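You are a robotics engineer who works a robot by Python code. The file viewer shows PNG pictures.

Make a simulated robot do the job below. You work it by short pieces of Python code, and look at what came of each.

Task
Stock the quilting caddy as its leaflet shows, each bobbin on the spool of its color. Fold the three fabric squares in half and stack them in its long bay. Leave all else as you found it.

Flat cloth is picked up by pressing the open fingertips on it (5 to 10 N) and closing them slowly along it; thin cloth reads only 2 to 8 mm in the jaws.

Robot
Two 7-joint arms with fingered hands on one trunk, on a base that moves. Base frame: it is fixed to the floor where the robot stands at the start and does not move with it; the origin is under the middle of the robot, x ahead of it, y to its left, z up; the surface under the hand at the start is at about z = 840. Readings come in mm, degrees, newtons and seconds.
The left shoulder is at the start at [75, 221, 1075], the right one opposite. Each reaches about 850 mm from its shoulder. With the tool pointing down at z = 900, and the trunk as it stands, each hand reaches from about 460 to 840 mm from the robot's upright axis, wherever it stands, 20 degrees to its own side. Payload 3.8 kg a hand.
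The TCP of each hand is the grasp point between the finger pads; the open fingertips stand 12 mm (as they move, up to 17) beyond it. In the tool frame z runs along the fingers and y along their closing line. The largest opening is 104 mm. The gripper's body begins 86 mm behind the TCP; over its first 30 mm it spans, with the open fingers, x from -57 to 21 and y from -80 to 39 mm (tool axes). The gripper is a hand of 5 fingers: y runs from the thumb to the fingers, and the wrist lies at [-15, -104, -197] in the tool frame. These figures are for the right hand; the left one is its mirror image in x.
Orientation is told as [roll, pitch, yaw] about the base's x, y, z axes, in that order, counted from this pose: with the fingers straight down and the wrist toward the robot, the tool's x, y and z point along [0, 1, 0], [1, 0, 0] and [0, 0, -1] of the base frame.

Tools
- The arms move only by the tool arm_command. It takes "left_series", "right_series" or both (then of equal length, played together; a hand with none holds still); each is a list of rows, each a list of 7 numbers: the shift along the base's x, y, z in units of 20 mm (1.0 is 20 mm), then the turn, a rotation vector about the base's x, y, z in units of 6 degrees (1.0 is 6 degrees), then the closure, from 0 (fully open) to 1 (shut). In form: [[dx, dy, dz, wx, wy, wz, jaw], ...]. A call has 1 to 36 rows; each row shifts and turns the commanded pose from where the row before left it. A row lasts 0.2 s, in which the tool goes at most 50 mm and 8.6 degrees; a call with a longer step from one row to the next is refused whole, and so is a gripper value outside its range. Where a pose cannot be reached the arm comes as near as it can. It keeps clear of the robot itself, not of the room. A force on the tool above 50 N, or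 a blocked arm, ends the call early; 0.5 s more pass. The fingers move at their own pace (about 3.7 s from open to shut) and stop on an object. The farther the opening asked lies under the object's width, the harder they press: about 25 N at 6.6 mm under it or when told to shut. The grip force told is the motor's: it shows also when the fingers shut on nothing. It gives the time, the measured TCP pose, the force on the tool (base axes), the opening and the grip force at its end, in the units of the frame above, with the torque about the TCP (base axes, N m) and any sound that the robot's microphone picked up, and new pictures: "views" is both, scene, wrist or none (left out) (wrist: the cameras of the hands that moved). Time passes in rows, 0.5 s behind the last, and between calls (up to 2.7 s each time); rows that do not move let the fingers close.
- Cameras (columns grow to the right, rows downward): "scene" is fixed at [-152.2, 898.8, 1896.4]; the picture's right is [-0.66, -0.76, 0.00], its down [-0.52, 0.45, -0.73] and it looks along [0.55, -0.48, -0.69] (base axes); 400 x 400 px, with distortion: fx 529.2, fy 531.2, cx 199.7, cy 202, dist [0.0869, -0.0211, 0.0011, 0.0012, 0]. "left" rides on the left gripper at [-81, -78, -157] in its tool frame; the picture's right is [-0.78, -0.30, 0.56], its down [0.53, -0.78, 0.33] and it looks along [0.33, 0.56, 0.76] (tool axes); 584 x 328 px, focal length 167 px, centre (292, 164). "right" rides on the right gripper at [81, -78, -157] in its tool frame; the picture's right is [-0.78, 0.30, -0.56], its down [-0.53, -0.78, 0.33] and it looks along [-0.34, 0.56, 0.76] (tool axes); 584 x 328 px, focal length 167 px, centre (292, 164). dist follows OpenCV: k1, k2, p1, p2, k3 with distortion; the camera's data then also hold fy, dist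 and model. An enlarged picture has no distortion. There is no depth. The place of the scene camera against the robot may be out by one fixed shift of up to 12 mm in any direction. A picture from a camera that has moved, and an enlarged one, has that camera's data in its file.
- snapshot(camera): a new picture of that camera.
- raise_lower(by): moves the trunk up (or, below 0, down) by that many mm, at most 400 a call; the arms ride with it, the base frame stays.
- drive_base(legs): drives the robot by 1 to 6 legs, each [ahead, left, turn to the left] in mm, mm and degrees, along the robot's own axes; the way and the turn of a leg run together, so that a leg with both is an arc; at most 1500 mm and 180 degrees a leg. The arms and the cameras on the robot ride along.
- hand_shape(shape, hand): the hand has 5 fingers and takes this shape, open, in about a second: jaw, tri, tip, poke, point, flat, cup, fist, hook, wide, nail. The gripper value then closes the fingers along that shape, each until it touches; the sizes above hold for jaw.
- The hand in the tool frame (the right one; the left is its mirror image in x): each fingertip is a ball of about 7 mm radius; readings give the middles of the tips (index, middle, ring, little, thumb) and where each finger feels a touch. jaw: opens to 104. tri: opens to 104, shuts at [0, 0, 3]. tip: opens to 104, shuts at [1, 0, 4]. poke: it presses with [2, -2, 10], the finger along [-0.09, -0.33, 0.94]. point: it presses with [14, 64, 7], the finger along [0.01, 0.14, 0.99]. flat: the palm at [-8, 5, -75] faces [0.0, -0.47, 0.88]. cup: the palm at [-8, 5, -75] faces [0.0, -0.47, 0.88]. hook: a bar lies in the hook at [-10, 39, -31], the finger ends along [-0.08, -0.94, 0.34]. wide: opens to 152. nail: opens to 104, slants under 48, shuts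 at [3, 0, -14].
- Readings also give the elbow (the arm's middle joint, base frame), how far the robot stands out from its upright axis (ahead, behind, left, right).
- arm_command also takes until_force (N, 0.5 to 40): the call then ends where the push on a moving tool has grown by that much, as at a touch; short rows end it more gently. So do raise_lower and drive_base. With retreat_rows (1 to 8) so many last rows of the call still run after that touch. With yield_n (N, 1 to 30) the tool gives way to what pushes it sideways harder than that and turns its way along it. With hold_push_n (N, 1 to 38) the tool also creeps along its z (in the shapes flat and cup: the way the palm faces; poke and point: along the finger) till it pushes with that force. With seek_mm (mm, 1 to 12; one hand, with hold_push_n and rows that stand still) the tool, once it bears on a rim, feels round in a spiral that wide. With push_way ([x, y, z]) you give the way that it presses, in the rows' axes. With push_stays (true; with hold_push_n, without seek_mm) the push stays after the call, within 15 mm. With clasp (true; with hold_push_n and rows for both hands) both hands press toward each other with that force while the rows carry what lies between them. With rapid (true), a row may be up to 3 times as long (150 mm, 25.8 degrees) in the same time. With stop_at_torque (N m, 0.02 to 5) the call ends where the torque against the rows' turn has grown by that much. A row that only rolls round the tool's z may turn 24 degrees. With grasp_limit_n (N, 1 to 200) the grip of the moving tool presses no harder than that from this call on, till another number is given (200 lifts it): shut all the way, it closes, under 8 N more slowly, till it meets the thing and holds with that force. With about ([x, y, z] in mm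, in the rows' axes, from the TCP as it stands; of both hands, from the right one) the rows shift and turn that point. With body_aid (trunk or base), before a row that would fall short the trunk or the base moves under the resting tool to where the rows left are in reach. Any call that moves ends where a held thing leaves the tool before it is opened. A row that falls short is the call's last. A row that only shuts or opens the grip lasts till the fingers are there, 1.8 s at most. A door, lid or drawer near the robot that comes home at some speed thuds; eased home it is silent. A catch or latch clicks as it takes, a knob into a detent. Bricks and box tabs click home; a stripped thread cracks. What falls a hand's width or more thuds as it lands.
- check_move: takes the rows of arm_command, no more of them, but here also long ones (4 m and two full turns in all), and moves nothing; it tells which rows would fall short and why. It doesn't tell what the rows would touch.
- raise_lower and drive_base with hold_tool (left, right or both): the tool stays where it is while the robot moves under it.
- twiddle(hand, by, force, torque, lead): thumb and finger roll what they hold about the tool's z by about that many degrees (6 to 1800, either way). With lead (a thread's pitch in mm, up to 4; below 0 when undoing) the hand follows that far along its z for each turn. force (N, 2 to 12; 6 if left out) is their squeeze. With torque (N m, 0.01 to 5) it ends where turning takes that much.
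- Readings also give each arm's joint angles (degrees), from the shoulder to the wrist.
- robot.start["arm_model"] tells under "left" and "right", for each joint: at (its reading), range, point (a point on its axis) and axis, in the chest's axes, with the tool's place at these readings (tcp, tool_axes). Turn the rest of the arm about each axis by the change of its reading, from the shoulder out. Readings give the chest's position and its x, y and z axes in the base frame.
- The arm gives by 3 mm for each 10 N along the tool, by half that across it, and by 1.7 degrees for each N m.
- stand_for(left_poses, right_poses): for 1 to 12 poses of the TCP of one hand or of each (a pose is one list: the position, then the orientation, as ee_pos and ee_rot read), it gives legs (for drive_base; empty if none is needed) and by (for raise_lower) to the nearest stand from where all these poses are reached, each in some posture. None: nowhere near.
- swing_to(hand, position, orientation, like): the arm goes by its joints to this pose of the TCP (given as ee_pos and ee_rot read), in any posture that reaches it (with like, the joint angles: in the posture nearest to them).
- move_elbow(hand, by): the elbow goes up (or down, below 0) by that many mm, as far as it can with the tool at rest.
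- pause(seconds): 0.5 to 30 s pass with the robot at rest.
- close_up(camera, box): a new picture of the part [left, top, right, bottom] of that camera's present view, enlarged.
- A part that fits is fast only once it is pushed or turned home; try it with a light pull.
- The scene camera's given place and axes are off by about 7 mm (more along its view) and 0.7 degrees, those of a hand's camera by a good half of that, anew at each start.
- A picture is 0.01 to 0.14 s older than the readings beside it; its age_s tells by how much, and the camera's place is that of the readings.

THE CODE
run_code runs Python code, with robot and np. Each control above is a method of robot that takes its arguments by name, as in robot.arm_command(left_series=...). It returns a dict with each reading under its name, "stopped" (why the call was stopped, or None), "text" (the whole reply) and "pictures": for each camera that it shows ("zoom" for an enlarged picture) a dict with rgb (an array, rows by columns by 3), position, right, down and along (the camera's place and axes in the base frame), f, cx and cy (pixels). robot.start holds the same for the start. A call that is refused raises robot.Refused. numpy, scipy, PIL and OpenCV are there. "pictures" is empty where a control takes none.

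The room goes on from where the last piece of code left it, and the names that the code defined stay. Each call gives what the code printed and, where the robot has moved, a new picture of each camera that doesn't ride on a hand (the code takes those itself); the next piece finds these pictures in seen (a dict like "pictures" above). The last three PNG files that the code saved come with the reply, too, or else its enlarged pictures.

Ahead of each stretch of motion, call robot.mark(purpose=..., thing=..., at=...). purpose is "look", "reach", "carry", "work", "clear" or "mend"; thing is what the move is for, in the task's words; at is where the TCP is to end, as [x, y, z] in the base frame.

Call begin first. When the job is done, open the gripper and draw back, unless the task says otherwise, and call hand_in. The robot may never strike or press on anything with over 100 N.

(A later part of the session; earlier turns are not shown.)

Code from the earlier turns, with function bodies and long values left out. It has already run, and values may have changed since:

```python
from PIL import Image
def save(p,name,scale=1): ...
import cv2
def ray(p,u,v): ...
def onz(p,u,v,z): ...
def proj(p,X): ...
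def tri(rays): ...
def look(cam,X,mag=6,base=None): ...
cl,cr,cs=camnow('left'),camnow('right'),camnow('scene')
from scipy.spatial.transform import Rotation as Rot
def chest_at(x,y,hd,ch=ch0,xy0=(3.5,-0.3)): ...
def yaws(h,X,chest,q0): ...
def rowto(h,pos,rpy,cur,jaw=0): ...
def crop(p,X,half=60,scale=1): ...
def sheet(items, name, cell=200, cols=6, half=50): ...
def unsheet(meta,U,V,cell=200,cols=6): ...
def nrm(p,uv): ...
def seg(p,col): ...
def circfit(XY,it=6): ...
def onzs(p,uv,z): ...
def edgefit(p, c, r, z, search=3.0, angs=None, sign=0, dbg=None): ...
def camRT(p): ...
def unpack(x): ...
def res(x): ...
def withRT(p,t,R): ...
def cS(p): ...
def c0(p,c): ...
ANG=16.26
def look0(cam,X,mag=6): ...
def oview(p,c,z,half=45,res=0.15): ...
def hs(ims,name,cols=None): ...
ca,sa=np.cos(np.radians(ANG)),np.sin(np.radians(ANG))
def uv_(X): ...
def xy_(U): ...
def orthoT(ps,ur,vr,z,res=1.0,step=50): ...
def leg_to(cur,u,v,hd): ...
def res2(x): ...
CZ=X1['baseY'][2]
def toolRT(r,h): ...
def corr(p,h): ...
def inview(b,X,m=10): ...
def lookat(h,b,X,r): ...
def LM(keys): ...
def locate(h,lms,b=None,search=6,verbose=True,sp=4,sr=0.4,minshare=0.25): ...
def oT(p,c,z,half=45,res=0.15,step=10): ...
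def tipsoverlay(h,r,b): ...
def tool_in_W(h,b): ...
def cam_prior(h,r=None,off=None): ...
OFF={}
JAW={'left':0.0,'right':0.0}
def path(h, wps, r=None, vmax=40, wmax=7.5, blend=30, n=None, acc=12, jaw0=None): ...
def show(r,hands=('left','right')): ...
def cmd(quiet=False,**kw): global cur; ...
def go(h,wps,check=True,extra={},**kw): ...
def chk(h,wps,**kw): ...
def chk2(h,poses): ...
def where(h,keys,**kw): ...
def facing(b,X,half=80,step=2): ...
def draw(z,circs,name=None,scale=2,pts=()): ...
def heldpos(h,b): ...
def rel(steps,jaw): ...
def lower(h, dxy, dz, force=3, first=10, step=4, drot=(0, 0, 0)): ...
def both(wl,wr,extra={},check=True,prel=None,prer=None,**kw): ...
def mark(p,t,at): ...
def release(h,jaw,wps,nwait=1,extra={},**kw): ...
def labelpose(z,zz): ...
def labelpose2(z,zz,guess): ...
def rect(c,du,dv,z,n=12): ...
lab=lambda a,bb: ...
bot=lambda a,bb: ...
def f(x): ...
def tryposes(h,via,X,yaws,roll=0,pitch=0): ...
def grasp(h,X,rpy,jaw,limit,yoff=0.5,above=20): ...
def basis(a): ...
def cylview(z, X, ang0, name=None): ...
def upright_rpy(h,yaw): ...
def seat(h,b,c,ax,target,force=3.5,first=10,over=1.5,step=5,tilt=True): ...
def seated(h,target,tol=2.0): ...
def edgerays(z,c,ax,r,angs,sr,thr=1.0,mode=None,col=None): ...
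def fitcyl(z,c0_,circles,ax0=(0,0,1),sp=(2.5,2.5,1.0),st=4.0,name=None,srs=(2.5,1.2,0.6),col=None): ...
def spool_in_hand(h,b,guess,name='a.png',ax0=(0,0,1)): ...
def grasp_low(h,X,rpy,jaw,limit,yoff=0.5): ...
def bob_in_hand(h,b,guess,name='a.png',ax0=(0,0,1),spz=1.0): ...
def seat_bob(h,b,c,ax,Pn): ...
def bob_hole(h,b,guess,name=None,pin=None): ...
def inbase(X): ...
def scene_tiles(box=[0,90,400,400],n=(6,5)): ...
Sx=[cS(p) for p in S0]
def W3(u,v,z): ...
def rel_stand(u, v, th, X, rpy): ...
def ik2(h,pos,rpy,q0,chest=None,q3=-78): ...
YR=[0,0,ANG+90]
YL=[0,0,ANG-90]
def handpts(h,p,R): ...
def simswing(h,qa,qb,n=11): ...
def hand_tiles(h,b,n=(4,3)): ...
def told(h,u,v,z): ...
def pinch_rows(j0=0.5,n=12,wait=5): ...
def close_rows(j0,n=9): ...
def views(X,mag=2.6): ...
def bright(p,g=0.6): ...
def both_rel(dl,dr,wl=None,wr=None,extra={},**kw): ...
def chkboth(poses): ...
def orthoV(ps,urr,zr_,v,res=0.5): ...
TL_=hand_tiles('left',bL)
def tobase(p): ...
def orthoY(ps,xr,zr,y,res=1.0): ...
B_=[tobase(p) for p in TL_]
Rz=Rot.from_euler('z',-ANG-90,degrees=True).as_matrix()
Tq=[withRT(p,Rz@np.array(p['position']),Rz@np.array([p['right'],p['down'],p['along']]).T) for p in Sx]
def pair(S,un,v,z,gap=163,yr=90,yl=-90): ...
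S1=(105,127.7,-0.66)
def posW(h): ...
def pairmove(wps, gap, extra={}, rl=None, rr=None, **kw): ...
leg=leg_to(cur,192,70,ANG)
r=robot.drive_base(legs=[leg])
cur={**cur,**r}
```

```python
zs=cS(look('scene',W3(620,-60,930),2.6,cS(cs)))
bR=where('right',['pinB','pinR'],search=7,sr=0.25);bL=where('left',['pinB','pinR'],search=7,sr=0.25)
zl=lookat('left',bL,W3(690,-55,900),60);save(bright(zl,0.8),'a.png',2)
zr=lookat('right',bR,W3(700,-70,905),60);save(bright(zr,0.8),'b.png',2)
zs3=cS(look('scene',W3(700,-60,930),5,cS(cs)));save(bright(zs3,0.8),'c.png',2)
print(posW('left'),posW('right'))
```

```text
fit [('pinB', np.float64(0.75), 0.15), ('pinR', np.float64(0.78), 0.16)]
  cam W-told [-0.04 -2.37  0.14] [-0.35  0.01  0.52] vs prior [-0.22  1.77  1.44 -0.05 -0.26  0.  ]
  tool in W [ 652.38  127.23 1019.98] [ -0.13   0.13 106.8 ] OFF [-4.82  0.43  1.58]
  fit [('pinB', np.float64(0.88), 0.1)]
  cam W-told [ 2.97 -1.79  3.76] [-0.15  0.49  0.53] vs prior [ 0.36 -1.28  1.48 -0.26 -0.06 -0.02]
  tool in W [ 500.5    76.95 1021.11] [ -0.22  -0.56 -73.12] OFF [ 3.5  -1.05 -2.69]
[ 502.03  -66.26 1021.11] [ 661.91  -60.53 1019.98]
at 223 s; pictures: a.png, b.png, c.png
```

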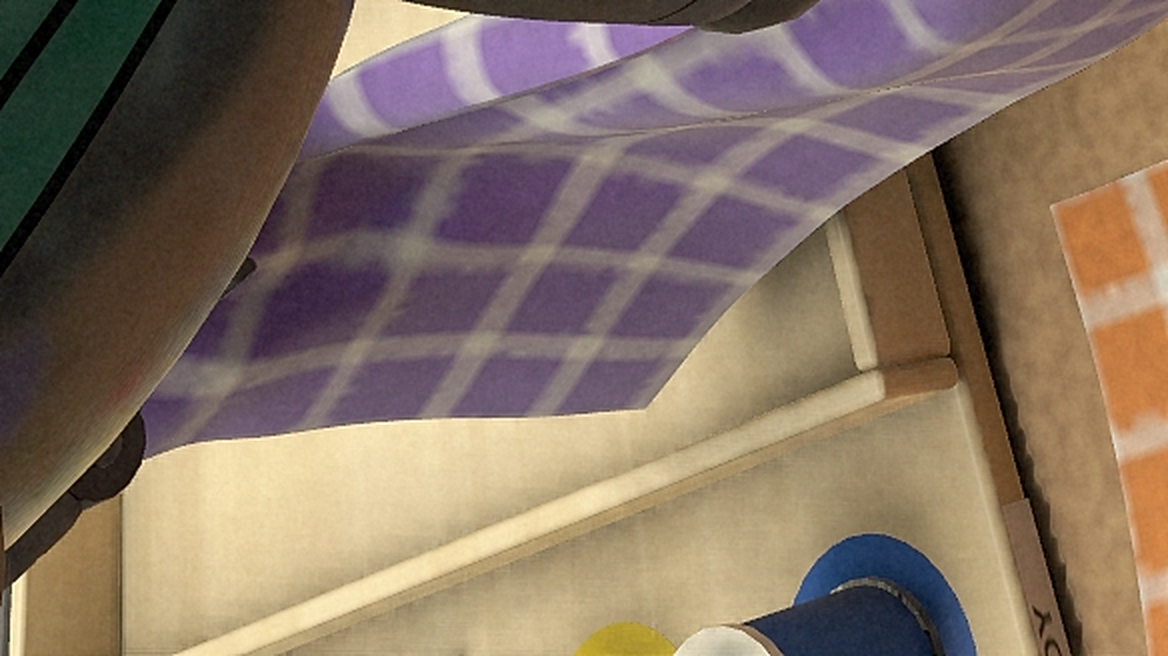

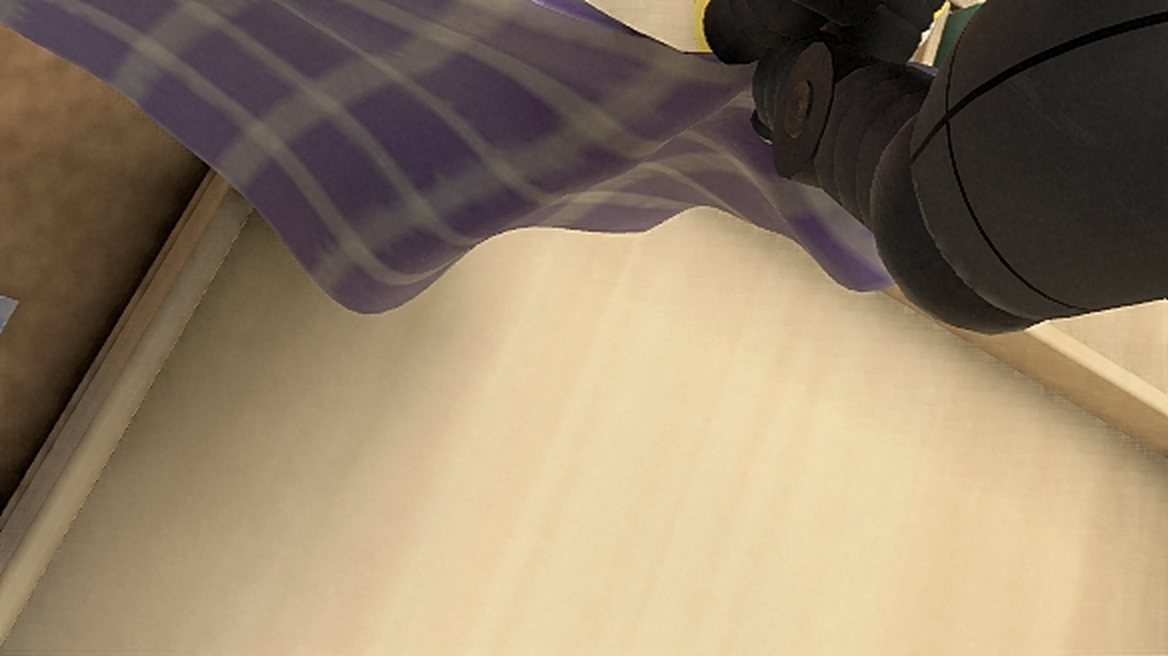

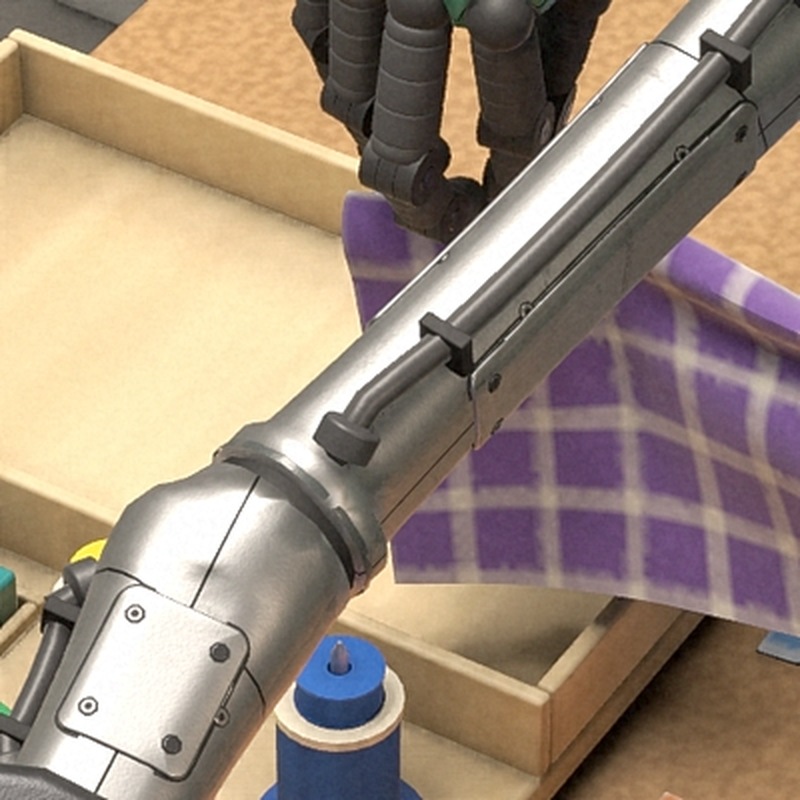

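```python
X,e=tri([ray(zl,647/2,408/2),ray(zs3,396/2,583/2)]);print('left layer far',uv_(X),e)
for zz in(880,890,900,910): print(zz,'right layer far',uv_(onz(zr,647/2,231/2,zz)),'bulge',uv_(onz(zr,365/2,313/2,zz)))
```

```text
left layer far [682.34 -30.85 889.55] [0.30751470510624557, 0.3075147051061394]
880 right layer far [712.42 -46.52 880.  ] bulge [661.77 -88.75 880.  ]
890 right layer far [708.06 -49.73 890.  ] bulge [659.12 -90.54 890.  ]
900 right layer far [703.7  -52.94 900.  ] bulge [656.47 -92.33 900.  ]
910 right layer far [699.34 -56.16 910.  ] bulge [653.82 -94.11 910.  ]
at 223 s; pictures: none, as the robot has not moved
```

```python
mark('carry','purple fabric square',W3(854,-152,888))
r=pairmove([(660,-46,1020),(694,-40,1002),(694,-43,980),(694,-103,920),(694,-151,888)],160,vmax=20,acc=5,blend=14)
print(posW('left'),posW('right'))
views(W3(775,-105,870),3)
```

```text
t 229.0 stopped None {}
  left [704.0, 50.5, 891.5] [0.1, -0.1, -73.8] F [1.6, 0.6, 0.0] open 0.0 grip 19.7 elbow [459.1, 390.9, 1074.0] q [101.9, -3.3, -86.4, 64.2, 103.1, -58.8, -26.9]
  right [865.4, 94.5, 887.4] [0.0, 0.1, 106.5] F [-1.4, -0.1, 0.0] open 3.0 grip 20.7 elbow [586.1, -64.0, 1076.1] q [101.3, 20.8, -78.0, 20.9, 115.6, -92.4, -88.7]
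  * left joints allow a turn about the tool's z of: [30.0, -100.0]
  * right joints allow a turn about the tool's z of: [110.0, 0.0]
[ 693.05 -150.62  888.81] [ 852.74 -149.83  888.98]
at 229 s; pictures: scene, a.png, b.png
```

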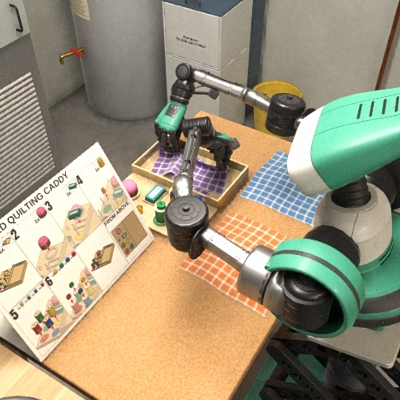

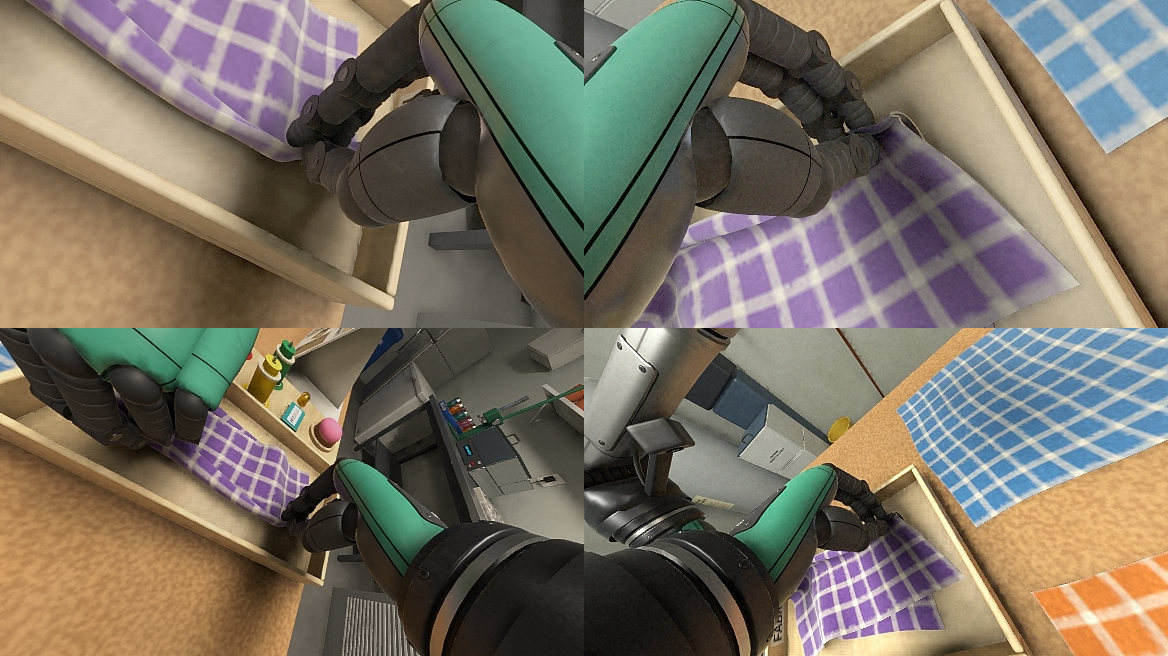

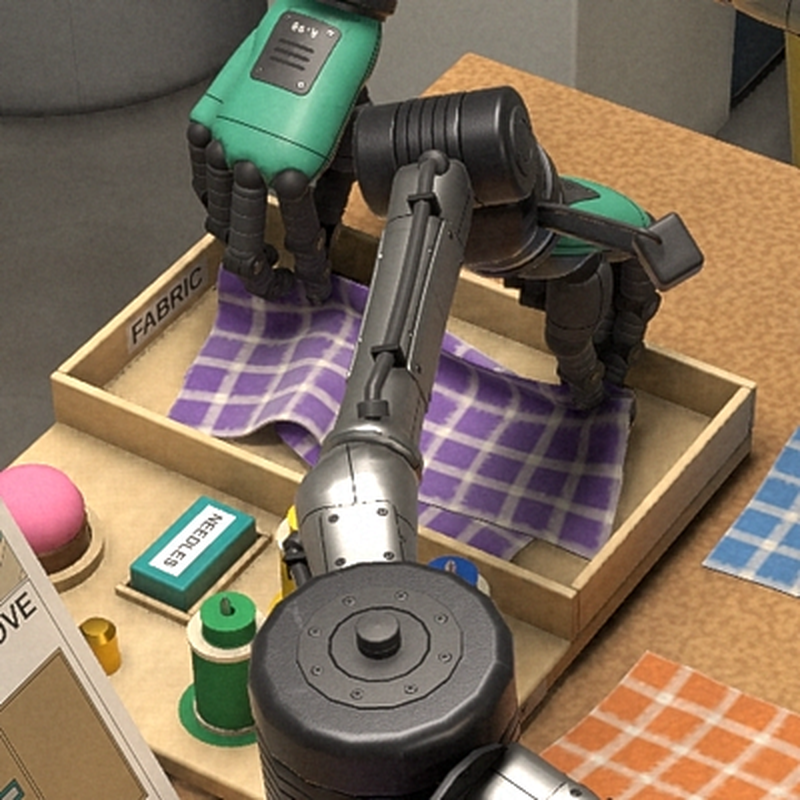

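```python
BU,BV=(610,940),(-210,10)
def baymap(name='a.png',z=None,cams=('right','left','scene'),res=0.55):
    z=z or CZ+3;ims=[]
    for c_ in cams:
        T_=scene_tiles([120,120,270,230],(3,2)) if c_=='scene' else hand_tiles(c_,cam_prior(c_))
        ims.append(orthoT(T_,BU,BV,z,res,20))
    hs(ims,name)
baymap()
```

```text
at 229 s; pictures: a.png
```

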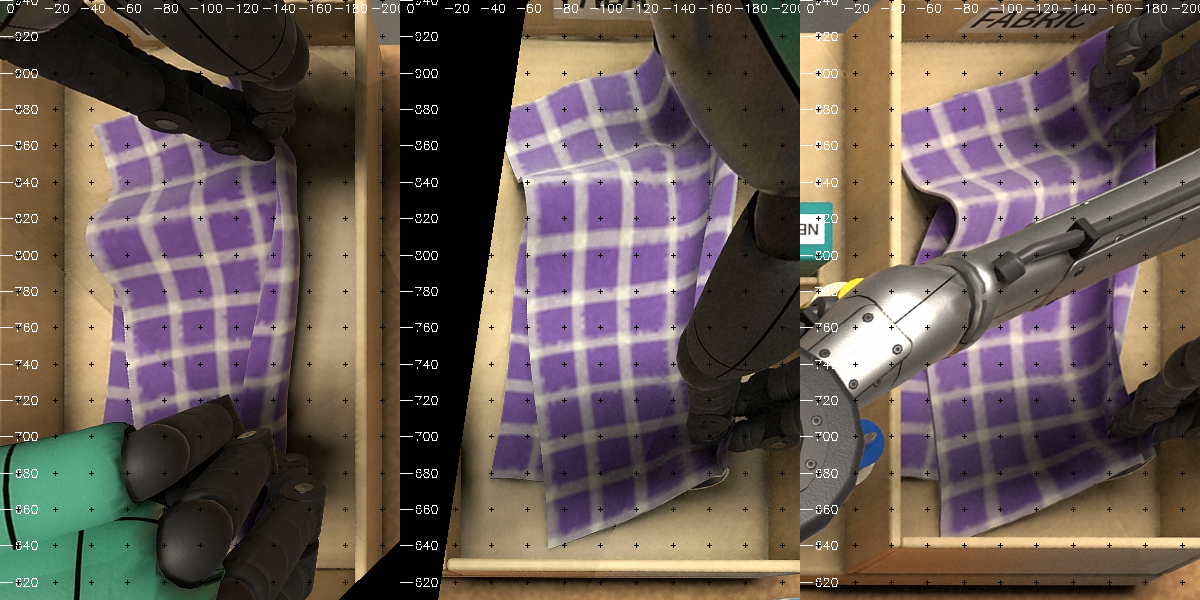

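```python
mark('clear','purple fabric square',W3(850,-148,945))
up=[(0,0,0),(0,0,2),(0,0,6),(0,0,12),(0,0,16),(0,0,14),(0,0,6)]
r=cmd(left_series=rel(up,0.72),right_series=rel([(-0.2*z*ca,-0.2*z*sa,z) for _,_,z in up],0.72))
views(W3(775,-105,870),3);baymap('c.png')
```

```text
t 231.7 stopped None {}
  left [703.2, 50.2, 948.0] [0.2, -0.1, -73.8] F [0.2, 0.7, 0.3] open 31.2 grip 0.0 elbow [458.1, 388.0, 1106.8] q [108.2, -3.9, -85.0, 62.7, 107.9, -62.6, -26.1]
  right [854.2, 91.0, 944.4] [0.0, 0.1, 106.4] F [0.2, -0.1, -0.1] open 29.7 grip 0.0 elbow [584.2, -96.0, 1100.0] q [106.7, 27.1, -82.2, 32.3, 120.5, -93.4, -81.3]
  * left joints allow a turn about the tool's z of: [30.0, -110.0]
  * right joints allow a turn about the tool's z of: [110.0, 0.0]
at 232 s; pictures: scene, a.png, b.png, c.png
```

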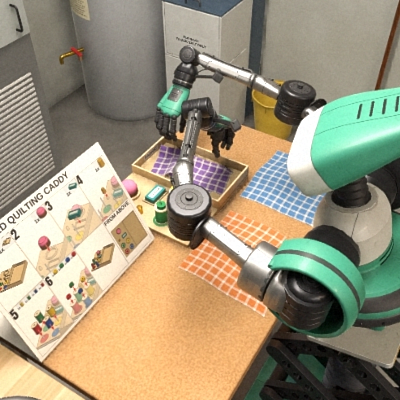

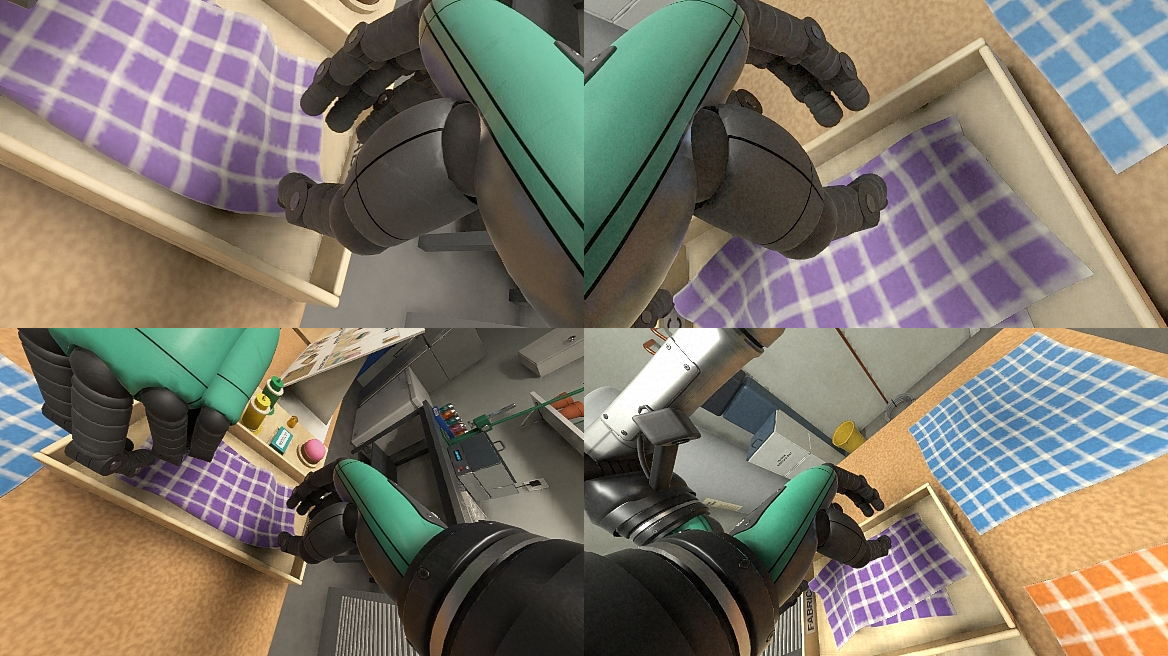

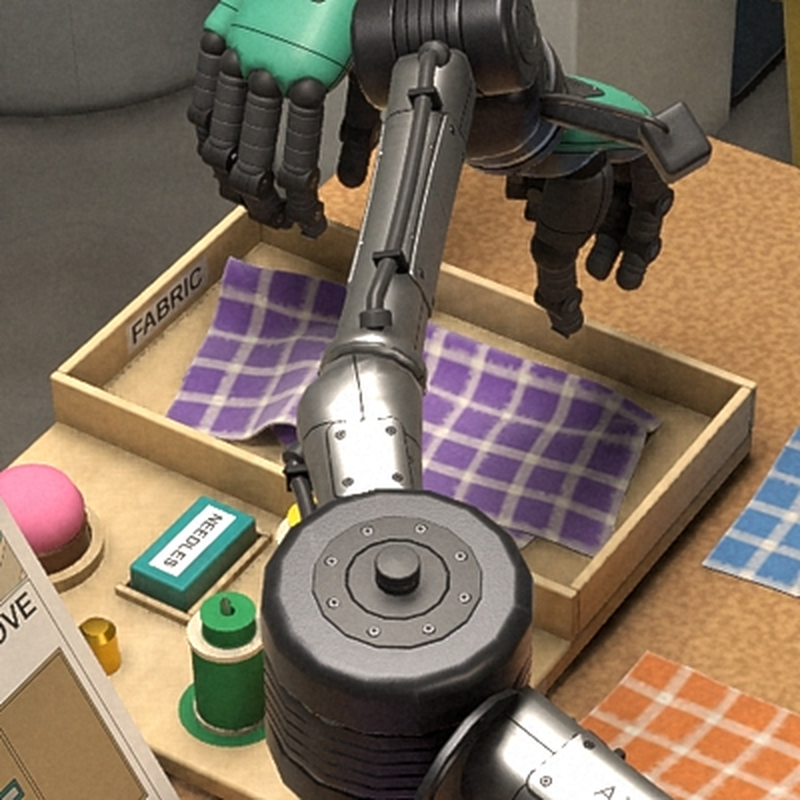

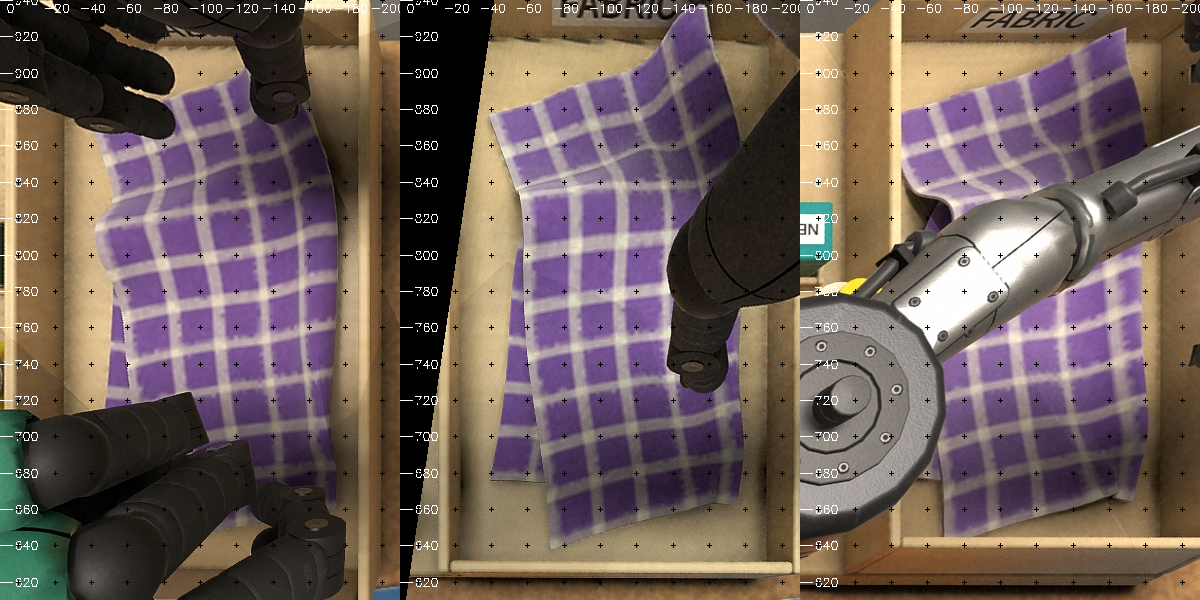

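```python
import inspect
print(BU,BV)
baymap('a.png')
p=robot.snapshot(camera='scene')['pictures']['scene'];save(p,'b.png',2)
zs=cS(look('scene',W3(770,-100,860),4,cS(cs)));save(zs,'c.png',2)
```

```text
(610, 940) (-210, 10)
at 232 s; pictures: a.png, b.png, c.png
```

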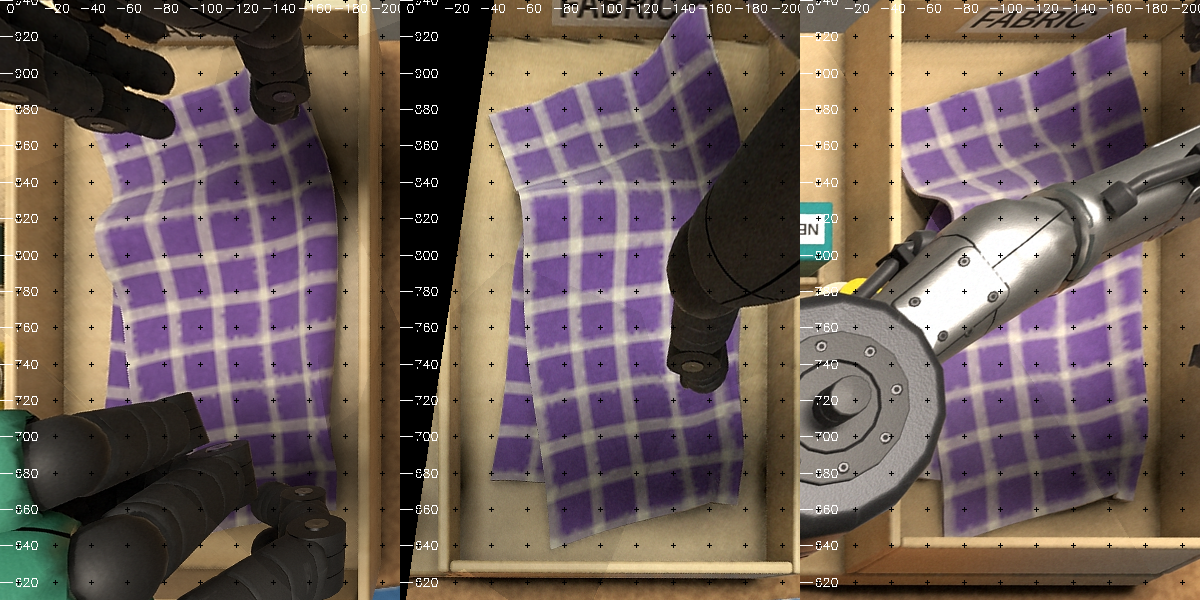

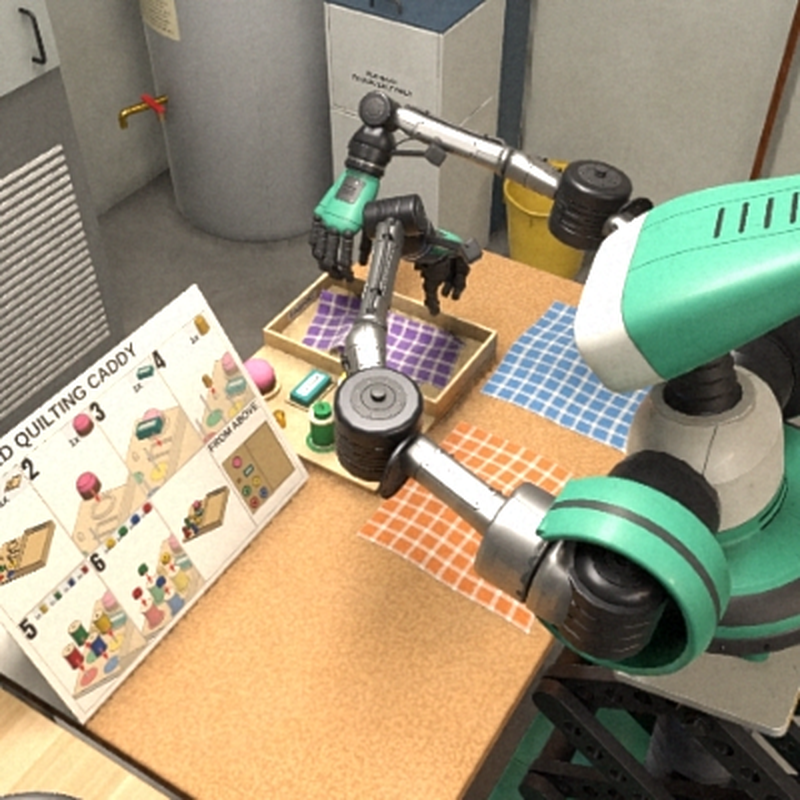

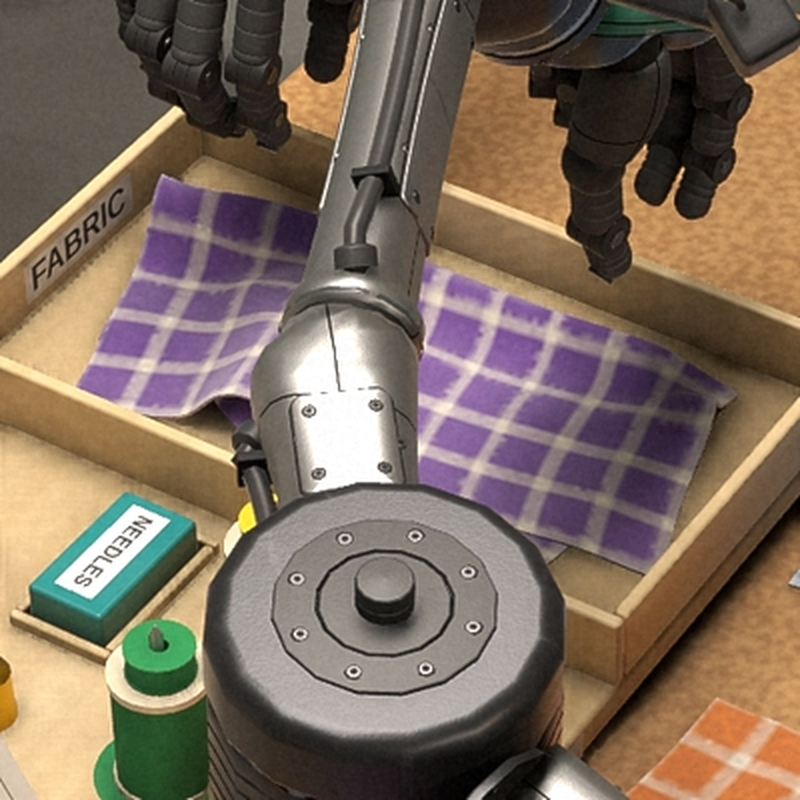

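```python
print(cur['text'])
print([k for k in cur.keys()])
print(cur['robot x, y, heading'])
for yr in (75,80,90):
    chkboth([(told('left',666,-113,851),[0,0,ANG-75],told('right',856,-88,851),[0,0,ANG+yr])])
for yr,yl in ((65,-90),(75,-90),(65,-75)):
    print(yr,yl)
    chkboth([(told('left',668,v,z),[0,0,ANG+yl],told('right',858,v,z),[0,0,ANG+yr]) for v,z in((-100,950),(-60,1065),(-40,1040),(-150,930),(-80,890))])
```

```text
time_s: 231.7
left_ee_pos: [703.2, 50.2, 948.0]
left_ee_rot: [0.2, -0.1, -73.8]
left_ft_force: [0.2, 0.7, 0.3]
left_moment: [-0.08, 0.05, -0.02]
left_opening: 31.2
left_grip_force: 0.0
left_shape: tri
left_fingertips: [[-8.2, 22.0, 4.0], [8.4, 22.7, 3.3], [24.5, -6.6, -55.1], [36.6, -8.3, -62.6], [-0.2, -23.4, 2.7]]
left_joint angles: [108.2, -3.9, -85.0, 62.7, 107.9, -62.6, -26.1]
left_elbow: [458.1, 388.0, 1106.8]
right_ee_pos: [854.2, 91.0, 944.4]
right_ee_rot: [0.0, 0.1, 106.4]
right_ft_force: [0.2, -0.1, -0.1]
right_moment: [0.02, 0.04, 0.02]
right_opening: 29.7
right_grip_force: 0.0
right_shape: jaw
right_fingertips: [[5.9, 20.5, 3.9], [-10.8, 21.0, 4.0], [-27.7, 21.8, 0.2], [-42.6, 24.7, -11.9], [-0.1, -23.2, 3.2]]
right_joint angles: [106.7, 27.1, -82.2, 32.3, 120.5, -93.4, -81.3]
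right_elbow: [584.2, -96.0, 1100.0]
left joints allow a turn about the tool's z of: [30.0, -110.0]
right joints allow a turn about the tool's z of: [110.0, 0.0]
trunk travel left (down, up): [-162.0, 294.0]
robot x, y, heading: [157.4, 121.1, 16.4]
stands out: [720.0, 350.0, 340.0, 380.0]
chest position: [193.2, 130.9, 1086.1]
chest axes: [[0.9353, 0.2743, -0.2235], [-0.2814, 0.9596, 0.0001], [0.2145, 0.0628, 0.9747]]
['stopped', 'text', 'time_s', 'left_ee_pos', 'left_ee_rot', 'left_ft_force', 'left_moment', 'left_opening', 'left_grip_force', 'left_shape', 'left_fingertips', 'left_joint angles', 'left_elbow', 'right_ee_pos', 'right_ee_rot', 'right_ft_force', 'right_moment', 'right_opening', 'right_grip_force', 'right_shape', 'right_fingertips', 'right_joint angles', 'right_elbow', 'trunk travel left (down, up)', 'robot x, y, heading', 'stands out', 'chest position', 'chest axes', 'pictures', "right joints allow a turn about the tool's z of", 'right_touch', 'stopped in row 9 (right hand)', "left joints allow a turn about the tool's z of", 'left_touch', 'stopped in row 7 (left hand)', 'stopped in row 4 (left hand)', 'left_mean force', 'right_mean force', 'stopped in row 20 (left hand)', 'a touch in row 10; it went on from row 11', 'stopped in row 6 (right hand)', 'stopped in row 1 (right hand)', 'stopped in row 4 (right hand)']
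[157.4, 121.1, 16.4]
every row is in reach

every row is in reach

every row is in reach

65 -90
every row is in reach

75 -90
every row is in reach

65 -75
every row is in reach
at 232 s; pictures: scene
```

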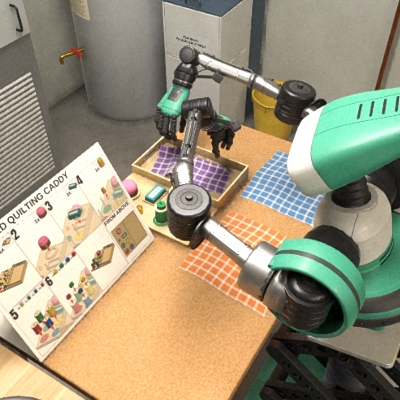

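```python
mark('mend','purple fabric square',W3(664,-117,876))
r=robot.hand_shape(shape='jaw',hand='left');cur={**cur,**r};JAW['left']=0
show(r,['left'])
RL=[0,0,ANG-75];RR=[0,0,ANG+89]
wl=[(told('left',668,-120,915),RL,0.45),(told('left',664,-117,878),RL,0.45)]
wr=[(told('right',851,-97,915),RR,0.45),(told('right',853,-92.5,880),RR,0.45)]
r=both(wl,wr,vmax=12,acc=5,blend=15)
print(posW('left'),posW('right'),cur['left_fingertips'],cur['right_fingertips'])
views(W3(760,-100,860),4)
```

```text
t 232.6 stopped None {}
  left [703.4, 50.6, 947.4] [0.1, 0.0, -73.8] F [0.2, 0.4, 0.5] open 102.9 grip 0.1 elbow [457.9, 388.1, 1106.1] q [108.1, -3.9, -85.0, 62.6, 107.9, -62.6, -26.2]
t 235.4 stopped None {}
  left [666.2, 75.1, 880.3] [0.0, 0.1, -58.8] F [0.2, 0.3, 0.2] open 57.0 grip 0.2 elbow [446.0, 447.1, 1102.9] q [108.7, 7.8, -95.9, 86.8, 93.4, -48.4, 4.3]
  right [850.0, 149.9, 877.9] [0.1, 0.1, 105.0] F [-0.1, -0.5, 0.0] open 55.8 grip 0.2 elbow [585.9, -70.0, 1067.1] q [100.2, 22.1, -81.0, 33.2, 118.1, -84.7, -79.0]
  * left joints allow a turn about the tool's z of: [70.0, -100.0]
  * right joints allow a turn about the tool's z of: [180.0, 0.0]
[ 663.65 -116.42  877.61] [853.46 -92.33 879.48] [[-5.3, 34.6, 3.8], [11.1, 36.4, 3.9], [26.8, 36.5, 0.3], [42.4, 38.1, -12.1], [0.1, -36.1, 2.0]] [[6.4, 35.5, 3.9], [-10.9, 35.9, 4.1], [-27.8, 36.1, 0.4], [-43.8, 37.4, -13.0], [-0.5, -35.8, 2.6]]
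at 235 s; pictures: scene, a.png, b.png
```

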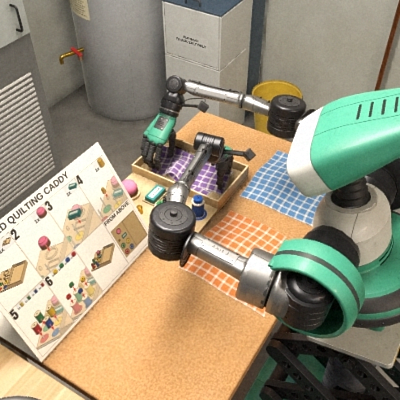

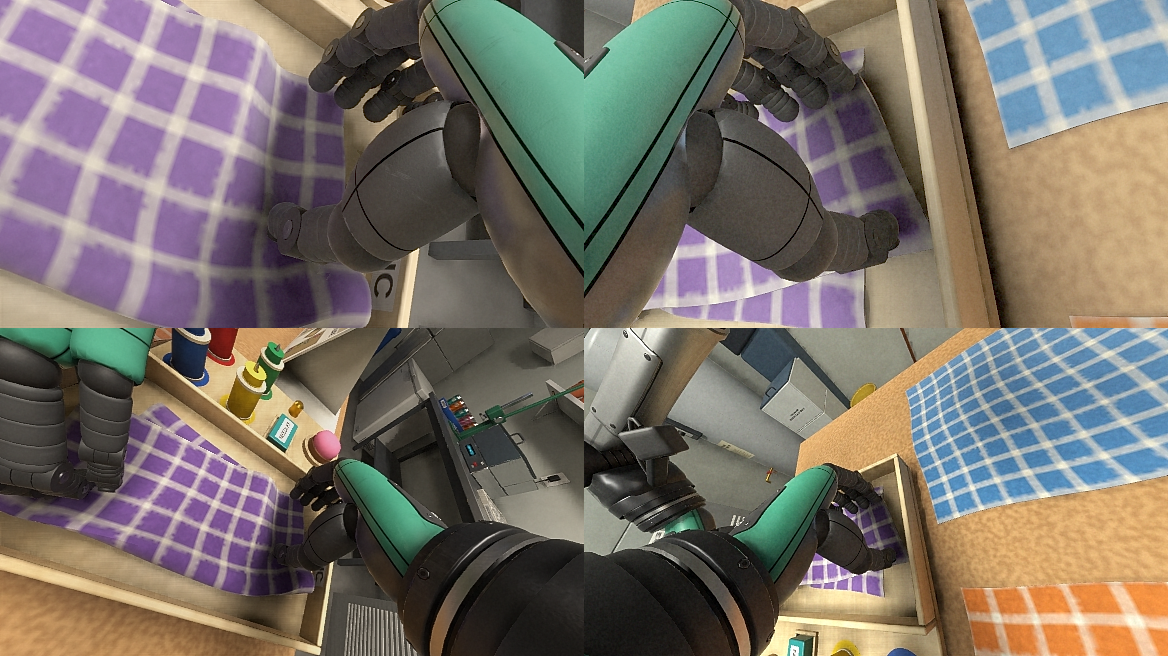

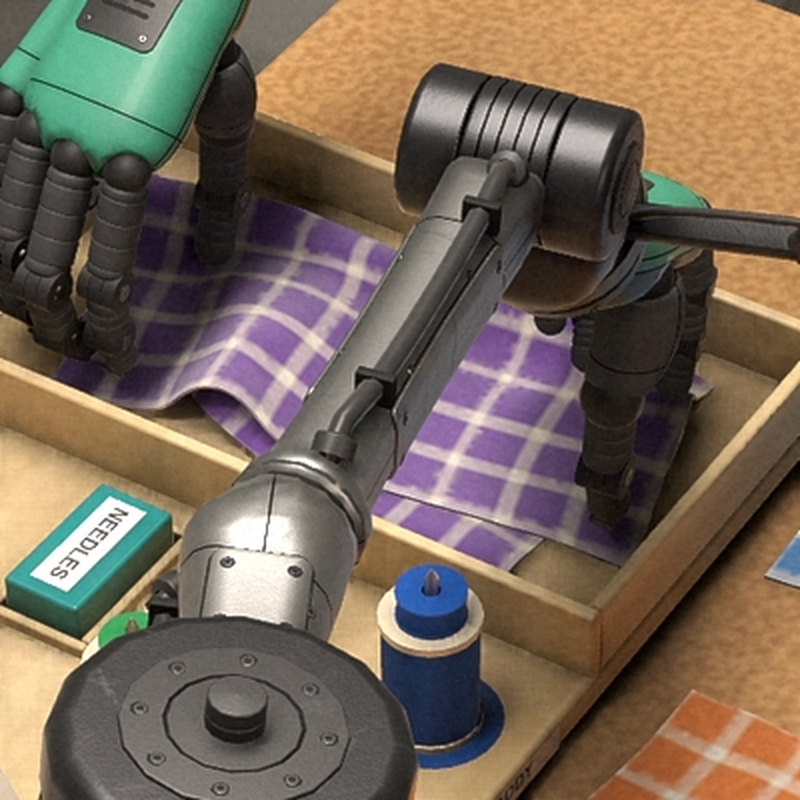

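```python
zs=cS(look('scene',W3(830,-60,862),6,cS(cs)));save(zs,'a.png',2)
def tipsW(h):
    t,R=toolRT(cur,h);return np.array([uv_(t+OFF[h]+R@np.array(x)) for x in cur[h+'_fingertips']])
bR=where('right',['pinB','pinR','pinY','pinG'],search=8) if 0 else cam_prior('right')
print(tipsW('left'),tipsW('right'))
baymap('b.png')
```

```text
[[ 667.44 -151.21  873.75]
 [ 683.75 -148.72  873.65]
 [ 698.95 -144.78  877.25]
 [ 714.44 -142.32  889.64]
 [ 654.43  -81.51  875.67]] [[ 847.84  -56.71  875.53]
 [ 865.14  -56.69  875.3 ]
 [ 882.05  -56.85  878.97]
 [ 898.1   -55.88  892.34]
 [ 853.17 -128.14  876.95]]
at 235 s; pictures: a.png, b.png
```

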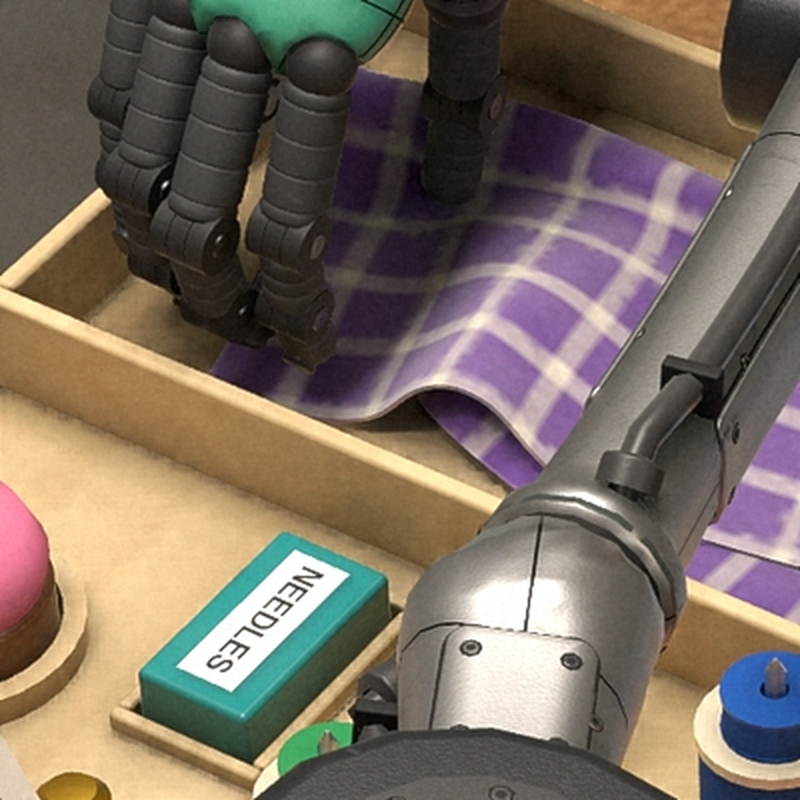

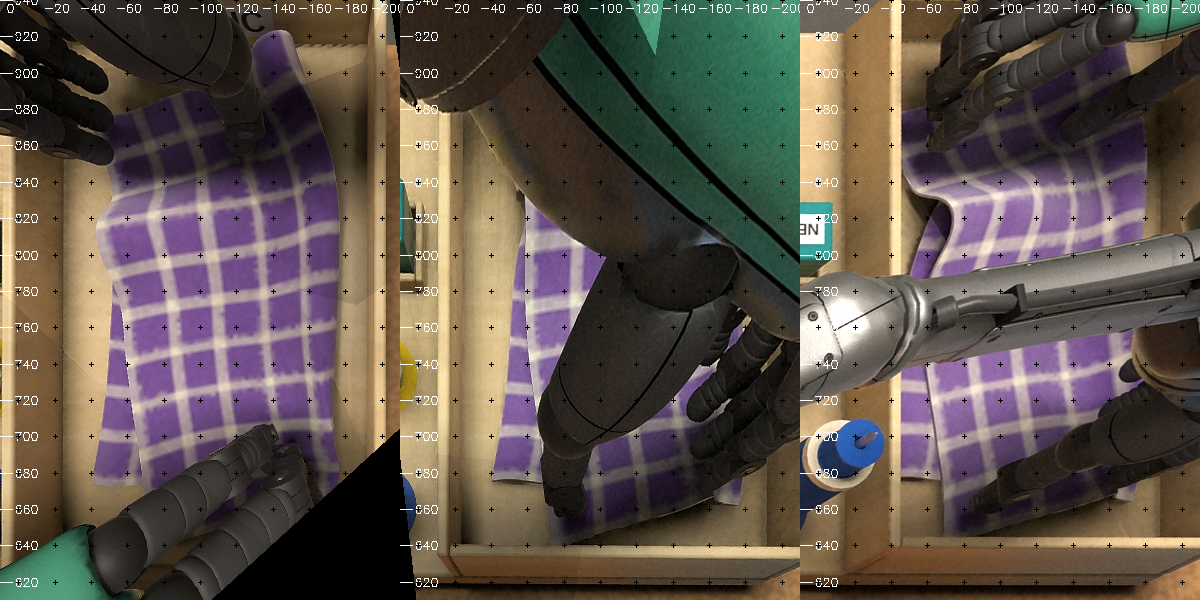

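```python
mark('mend','purple fabric square',W3(664,-117,866))
rows=rel([(0,0,-4),(0,0,-3)]+[(0,0,0)]*5,0.45)
r=cmd(left_series=rows,right_series=rows,hold_push_n=8)
print(posW('left'),posW('right'));print(tipsW('left'),tipsW('right'))
print(cur.get('left_touch'),cur.get('right_touch'))
```

```text
t 237.2 stopped None {}
  left [667.0, 74.2, 869.5] [0.2, -0.4, -58.7] F [0.4, 1.5, 8.6] open 57.0 grip 0.0 elbow [446.1, 447.1, 1096.0] q [107.4, 7.8, -96.5, 86.7, 91.8, -47.0, 4.5]
  right [849.7, 150.6, 867.1] [-0.3, 0.3, 105.1] F [0.6, -0.7, 7.4] open 57.3 grip 0.0 elbow [586.1, -69.1, 1062.1] q [99.0, 21.9, -80.6, 33.0, 117.5, -83.7, -79.8]
  * left_mean force: [0.53, 0.95, 7.94]
  * right_mean force: [0.89, -0.29, 7.86]
  * left joints allow a turn about the tool's z of: [70.0, -100.0]
  * right joints allow a turn about the tool's z of: [180.0, 0.0]
[ 664.16 -117.51  866.81] [853.37 -91.58 868.68]
[[ 668.04 -152.32  863.23]
 [ 684.05 -148.33  863.49]
 [ 699.52 -145.81  866.86]
 [ 714.93 -143.23  879.32]
 [ 653.81  -82.42  863.35]] [[ 847.71  -55.98  864.57]
 [ 865.3   -56.83  864.46]
 [ 881.9   -56.05  868.24]
 [ 897.85  -55.    881.72]
 [ 852.36 -127.78  865.67]]
[[-5.6, 6.8, 3.2], [7.1, 7.7, 4.6], None, None, [1.4, -13.0, 3.7]] [[8.4, 8.7, 3.9], [-6.1, 7.6, 3.9], None, None, [2.1, -12.2, 3.4]]
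at 237 s; pictures: scene
```

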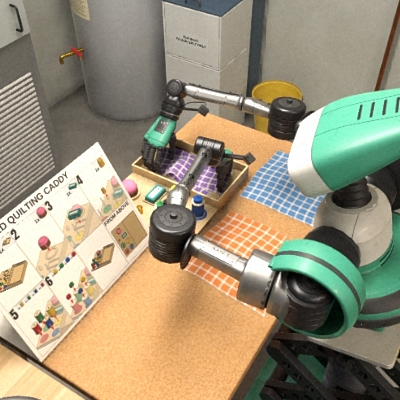

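```python
views(W3(760,-100,860),4)
import shutil;shutil.copy('a.png','c.png')
rows=rel([(0,0,0)]*4,1.0)
r=cmd(left_series=rows,right_series=rows,hold_push_n=8)
print(posW('left'),posW('right'));print(tipsW('left'),tipsW('right'))
print(r.get('left_touch'),r.get('right_touch'))
views(W3(760,-100,860),4)
```

```text
t 241.2 stopped None {}
  left [666.6, 74.9, 870.3] [0.3, -0.1, -58.8] F [1.0, 2.0, 7.8] open 0.0 grip 19.7 elbow [446.1, 445.9, 1096.0] q [107.5, 7.7, -96.4, 86.5, 92.0, -47.5, 4.4]
  right [848.8, 149.8, 867.3] [-0.2, 0.1, 105.0] F [0.2, -1.1, 8.5] open 0.0 grip 19.9 elbow [585.9, -70.9, 1061.0] q [98.9, 22.2, -80.4, 33.5, 117.4, -83.6, -79.5]
  * left_mean force: [0.78, 1.51, 7.73]
  * right_mean force: [-0.59, -1.58, 7.58]
  * left joints allow a turn about the tool's z of: [70.0, -100.0]
  * right joints allow a turn about the tool's z of: [180.0, 0.0]
[ 663.97 -116.73  867.61] [852.28 -92.09 868.88]
[[ 657.76 -119.32  863.18]
 [ 675.94 -118.82  863.88]
 [ 690.34 -110.42  866.75]
 [ 705.4  -106.58  879.34]
 [ 663.06 -109.73  863.3 ]] [[ 847.14  -90.29  864.86]
 [ 864.25  -90.16  864.02]
 [ 880.28  -92.91  868.48]
 [ 894.57  -91.3   881.23]
 [ 853.42 -104.93  865.41]]
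None None
at 241 s; pictures: scene, c.png, a.png, b.png
```

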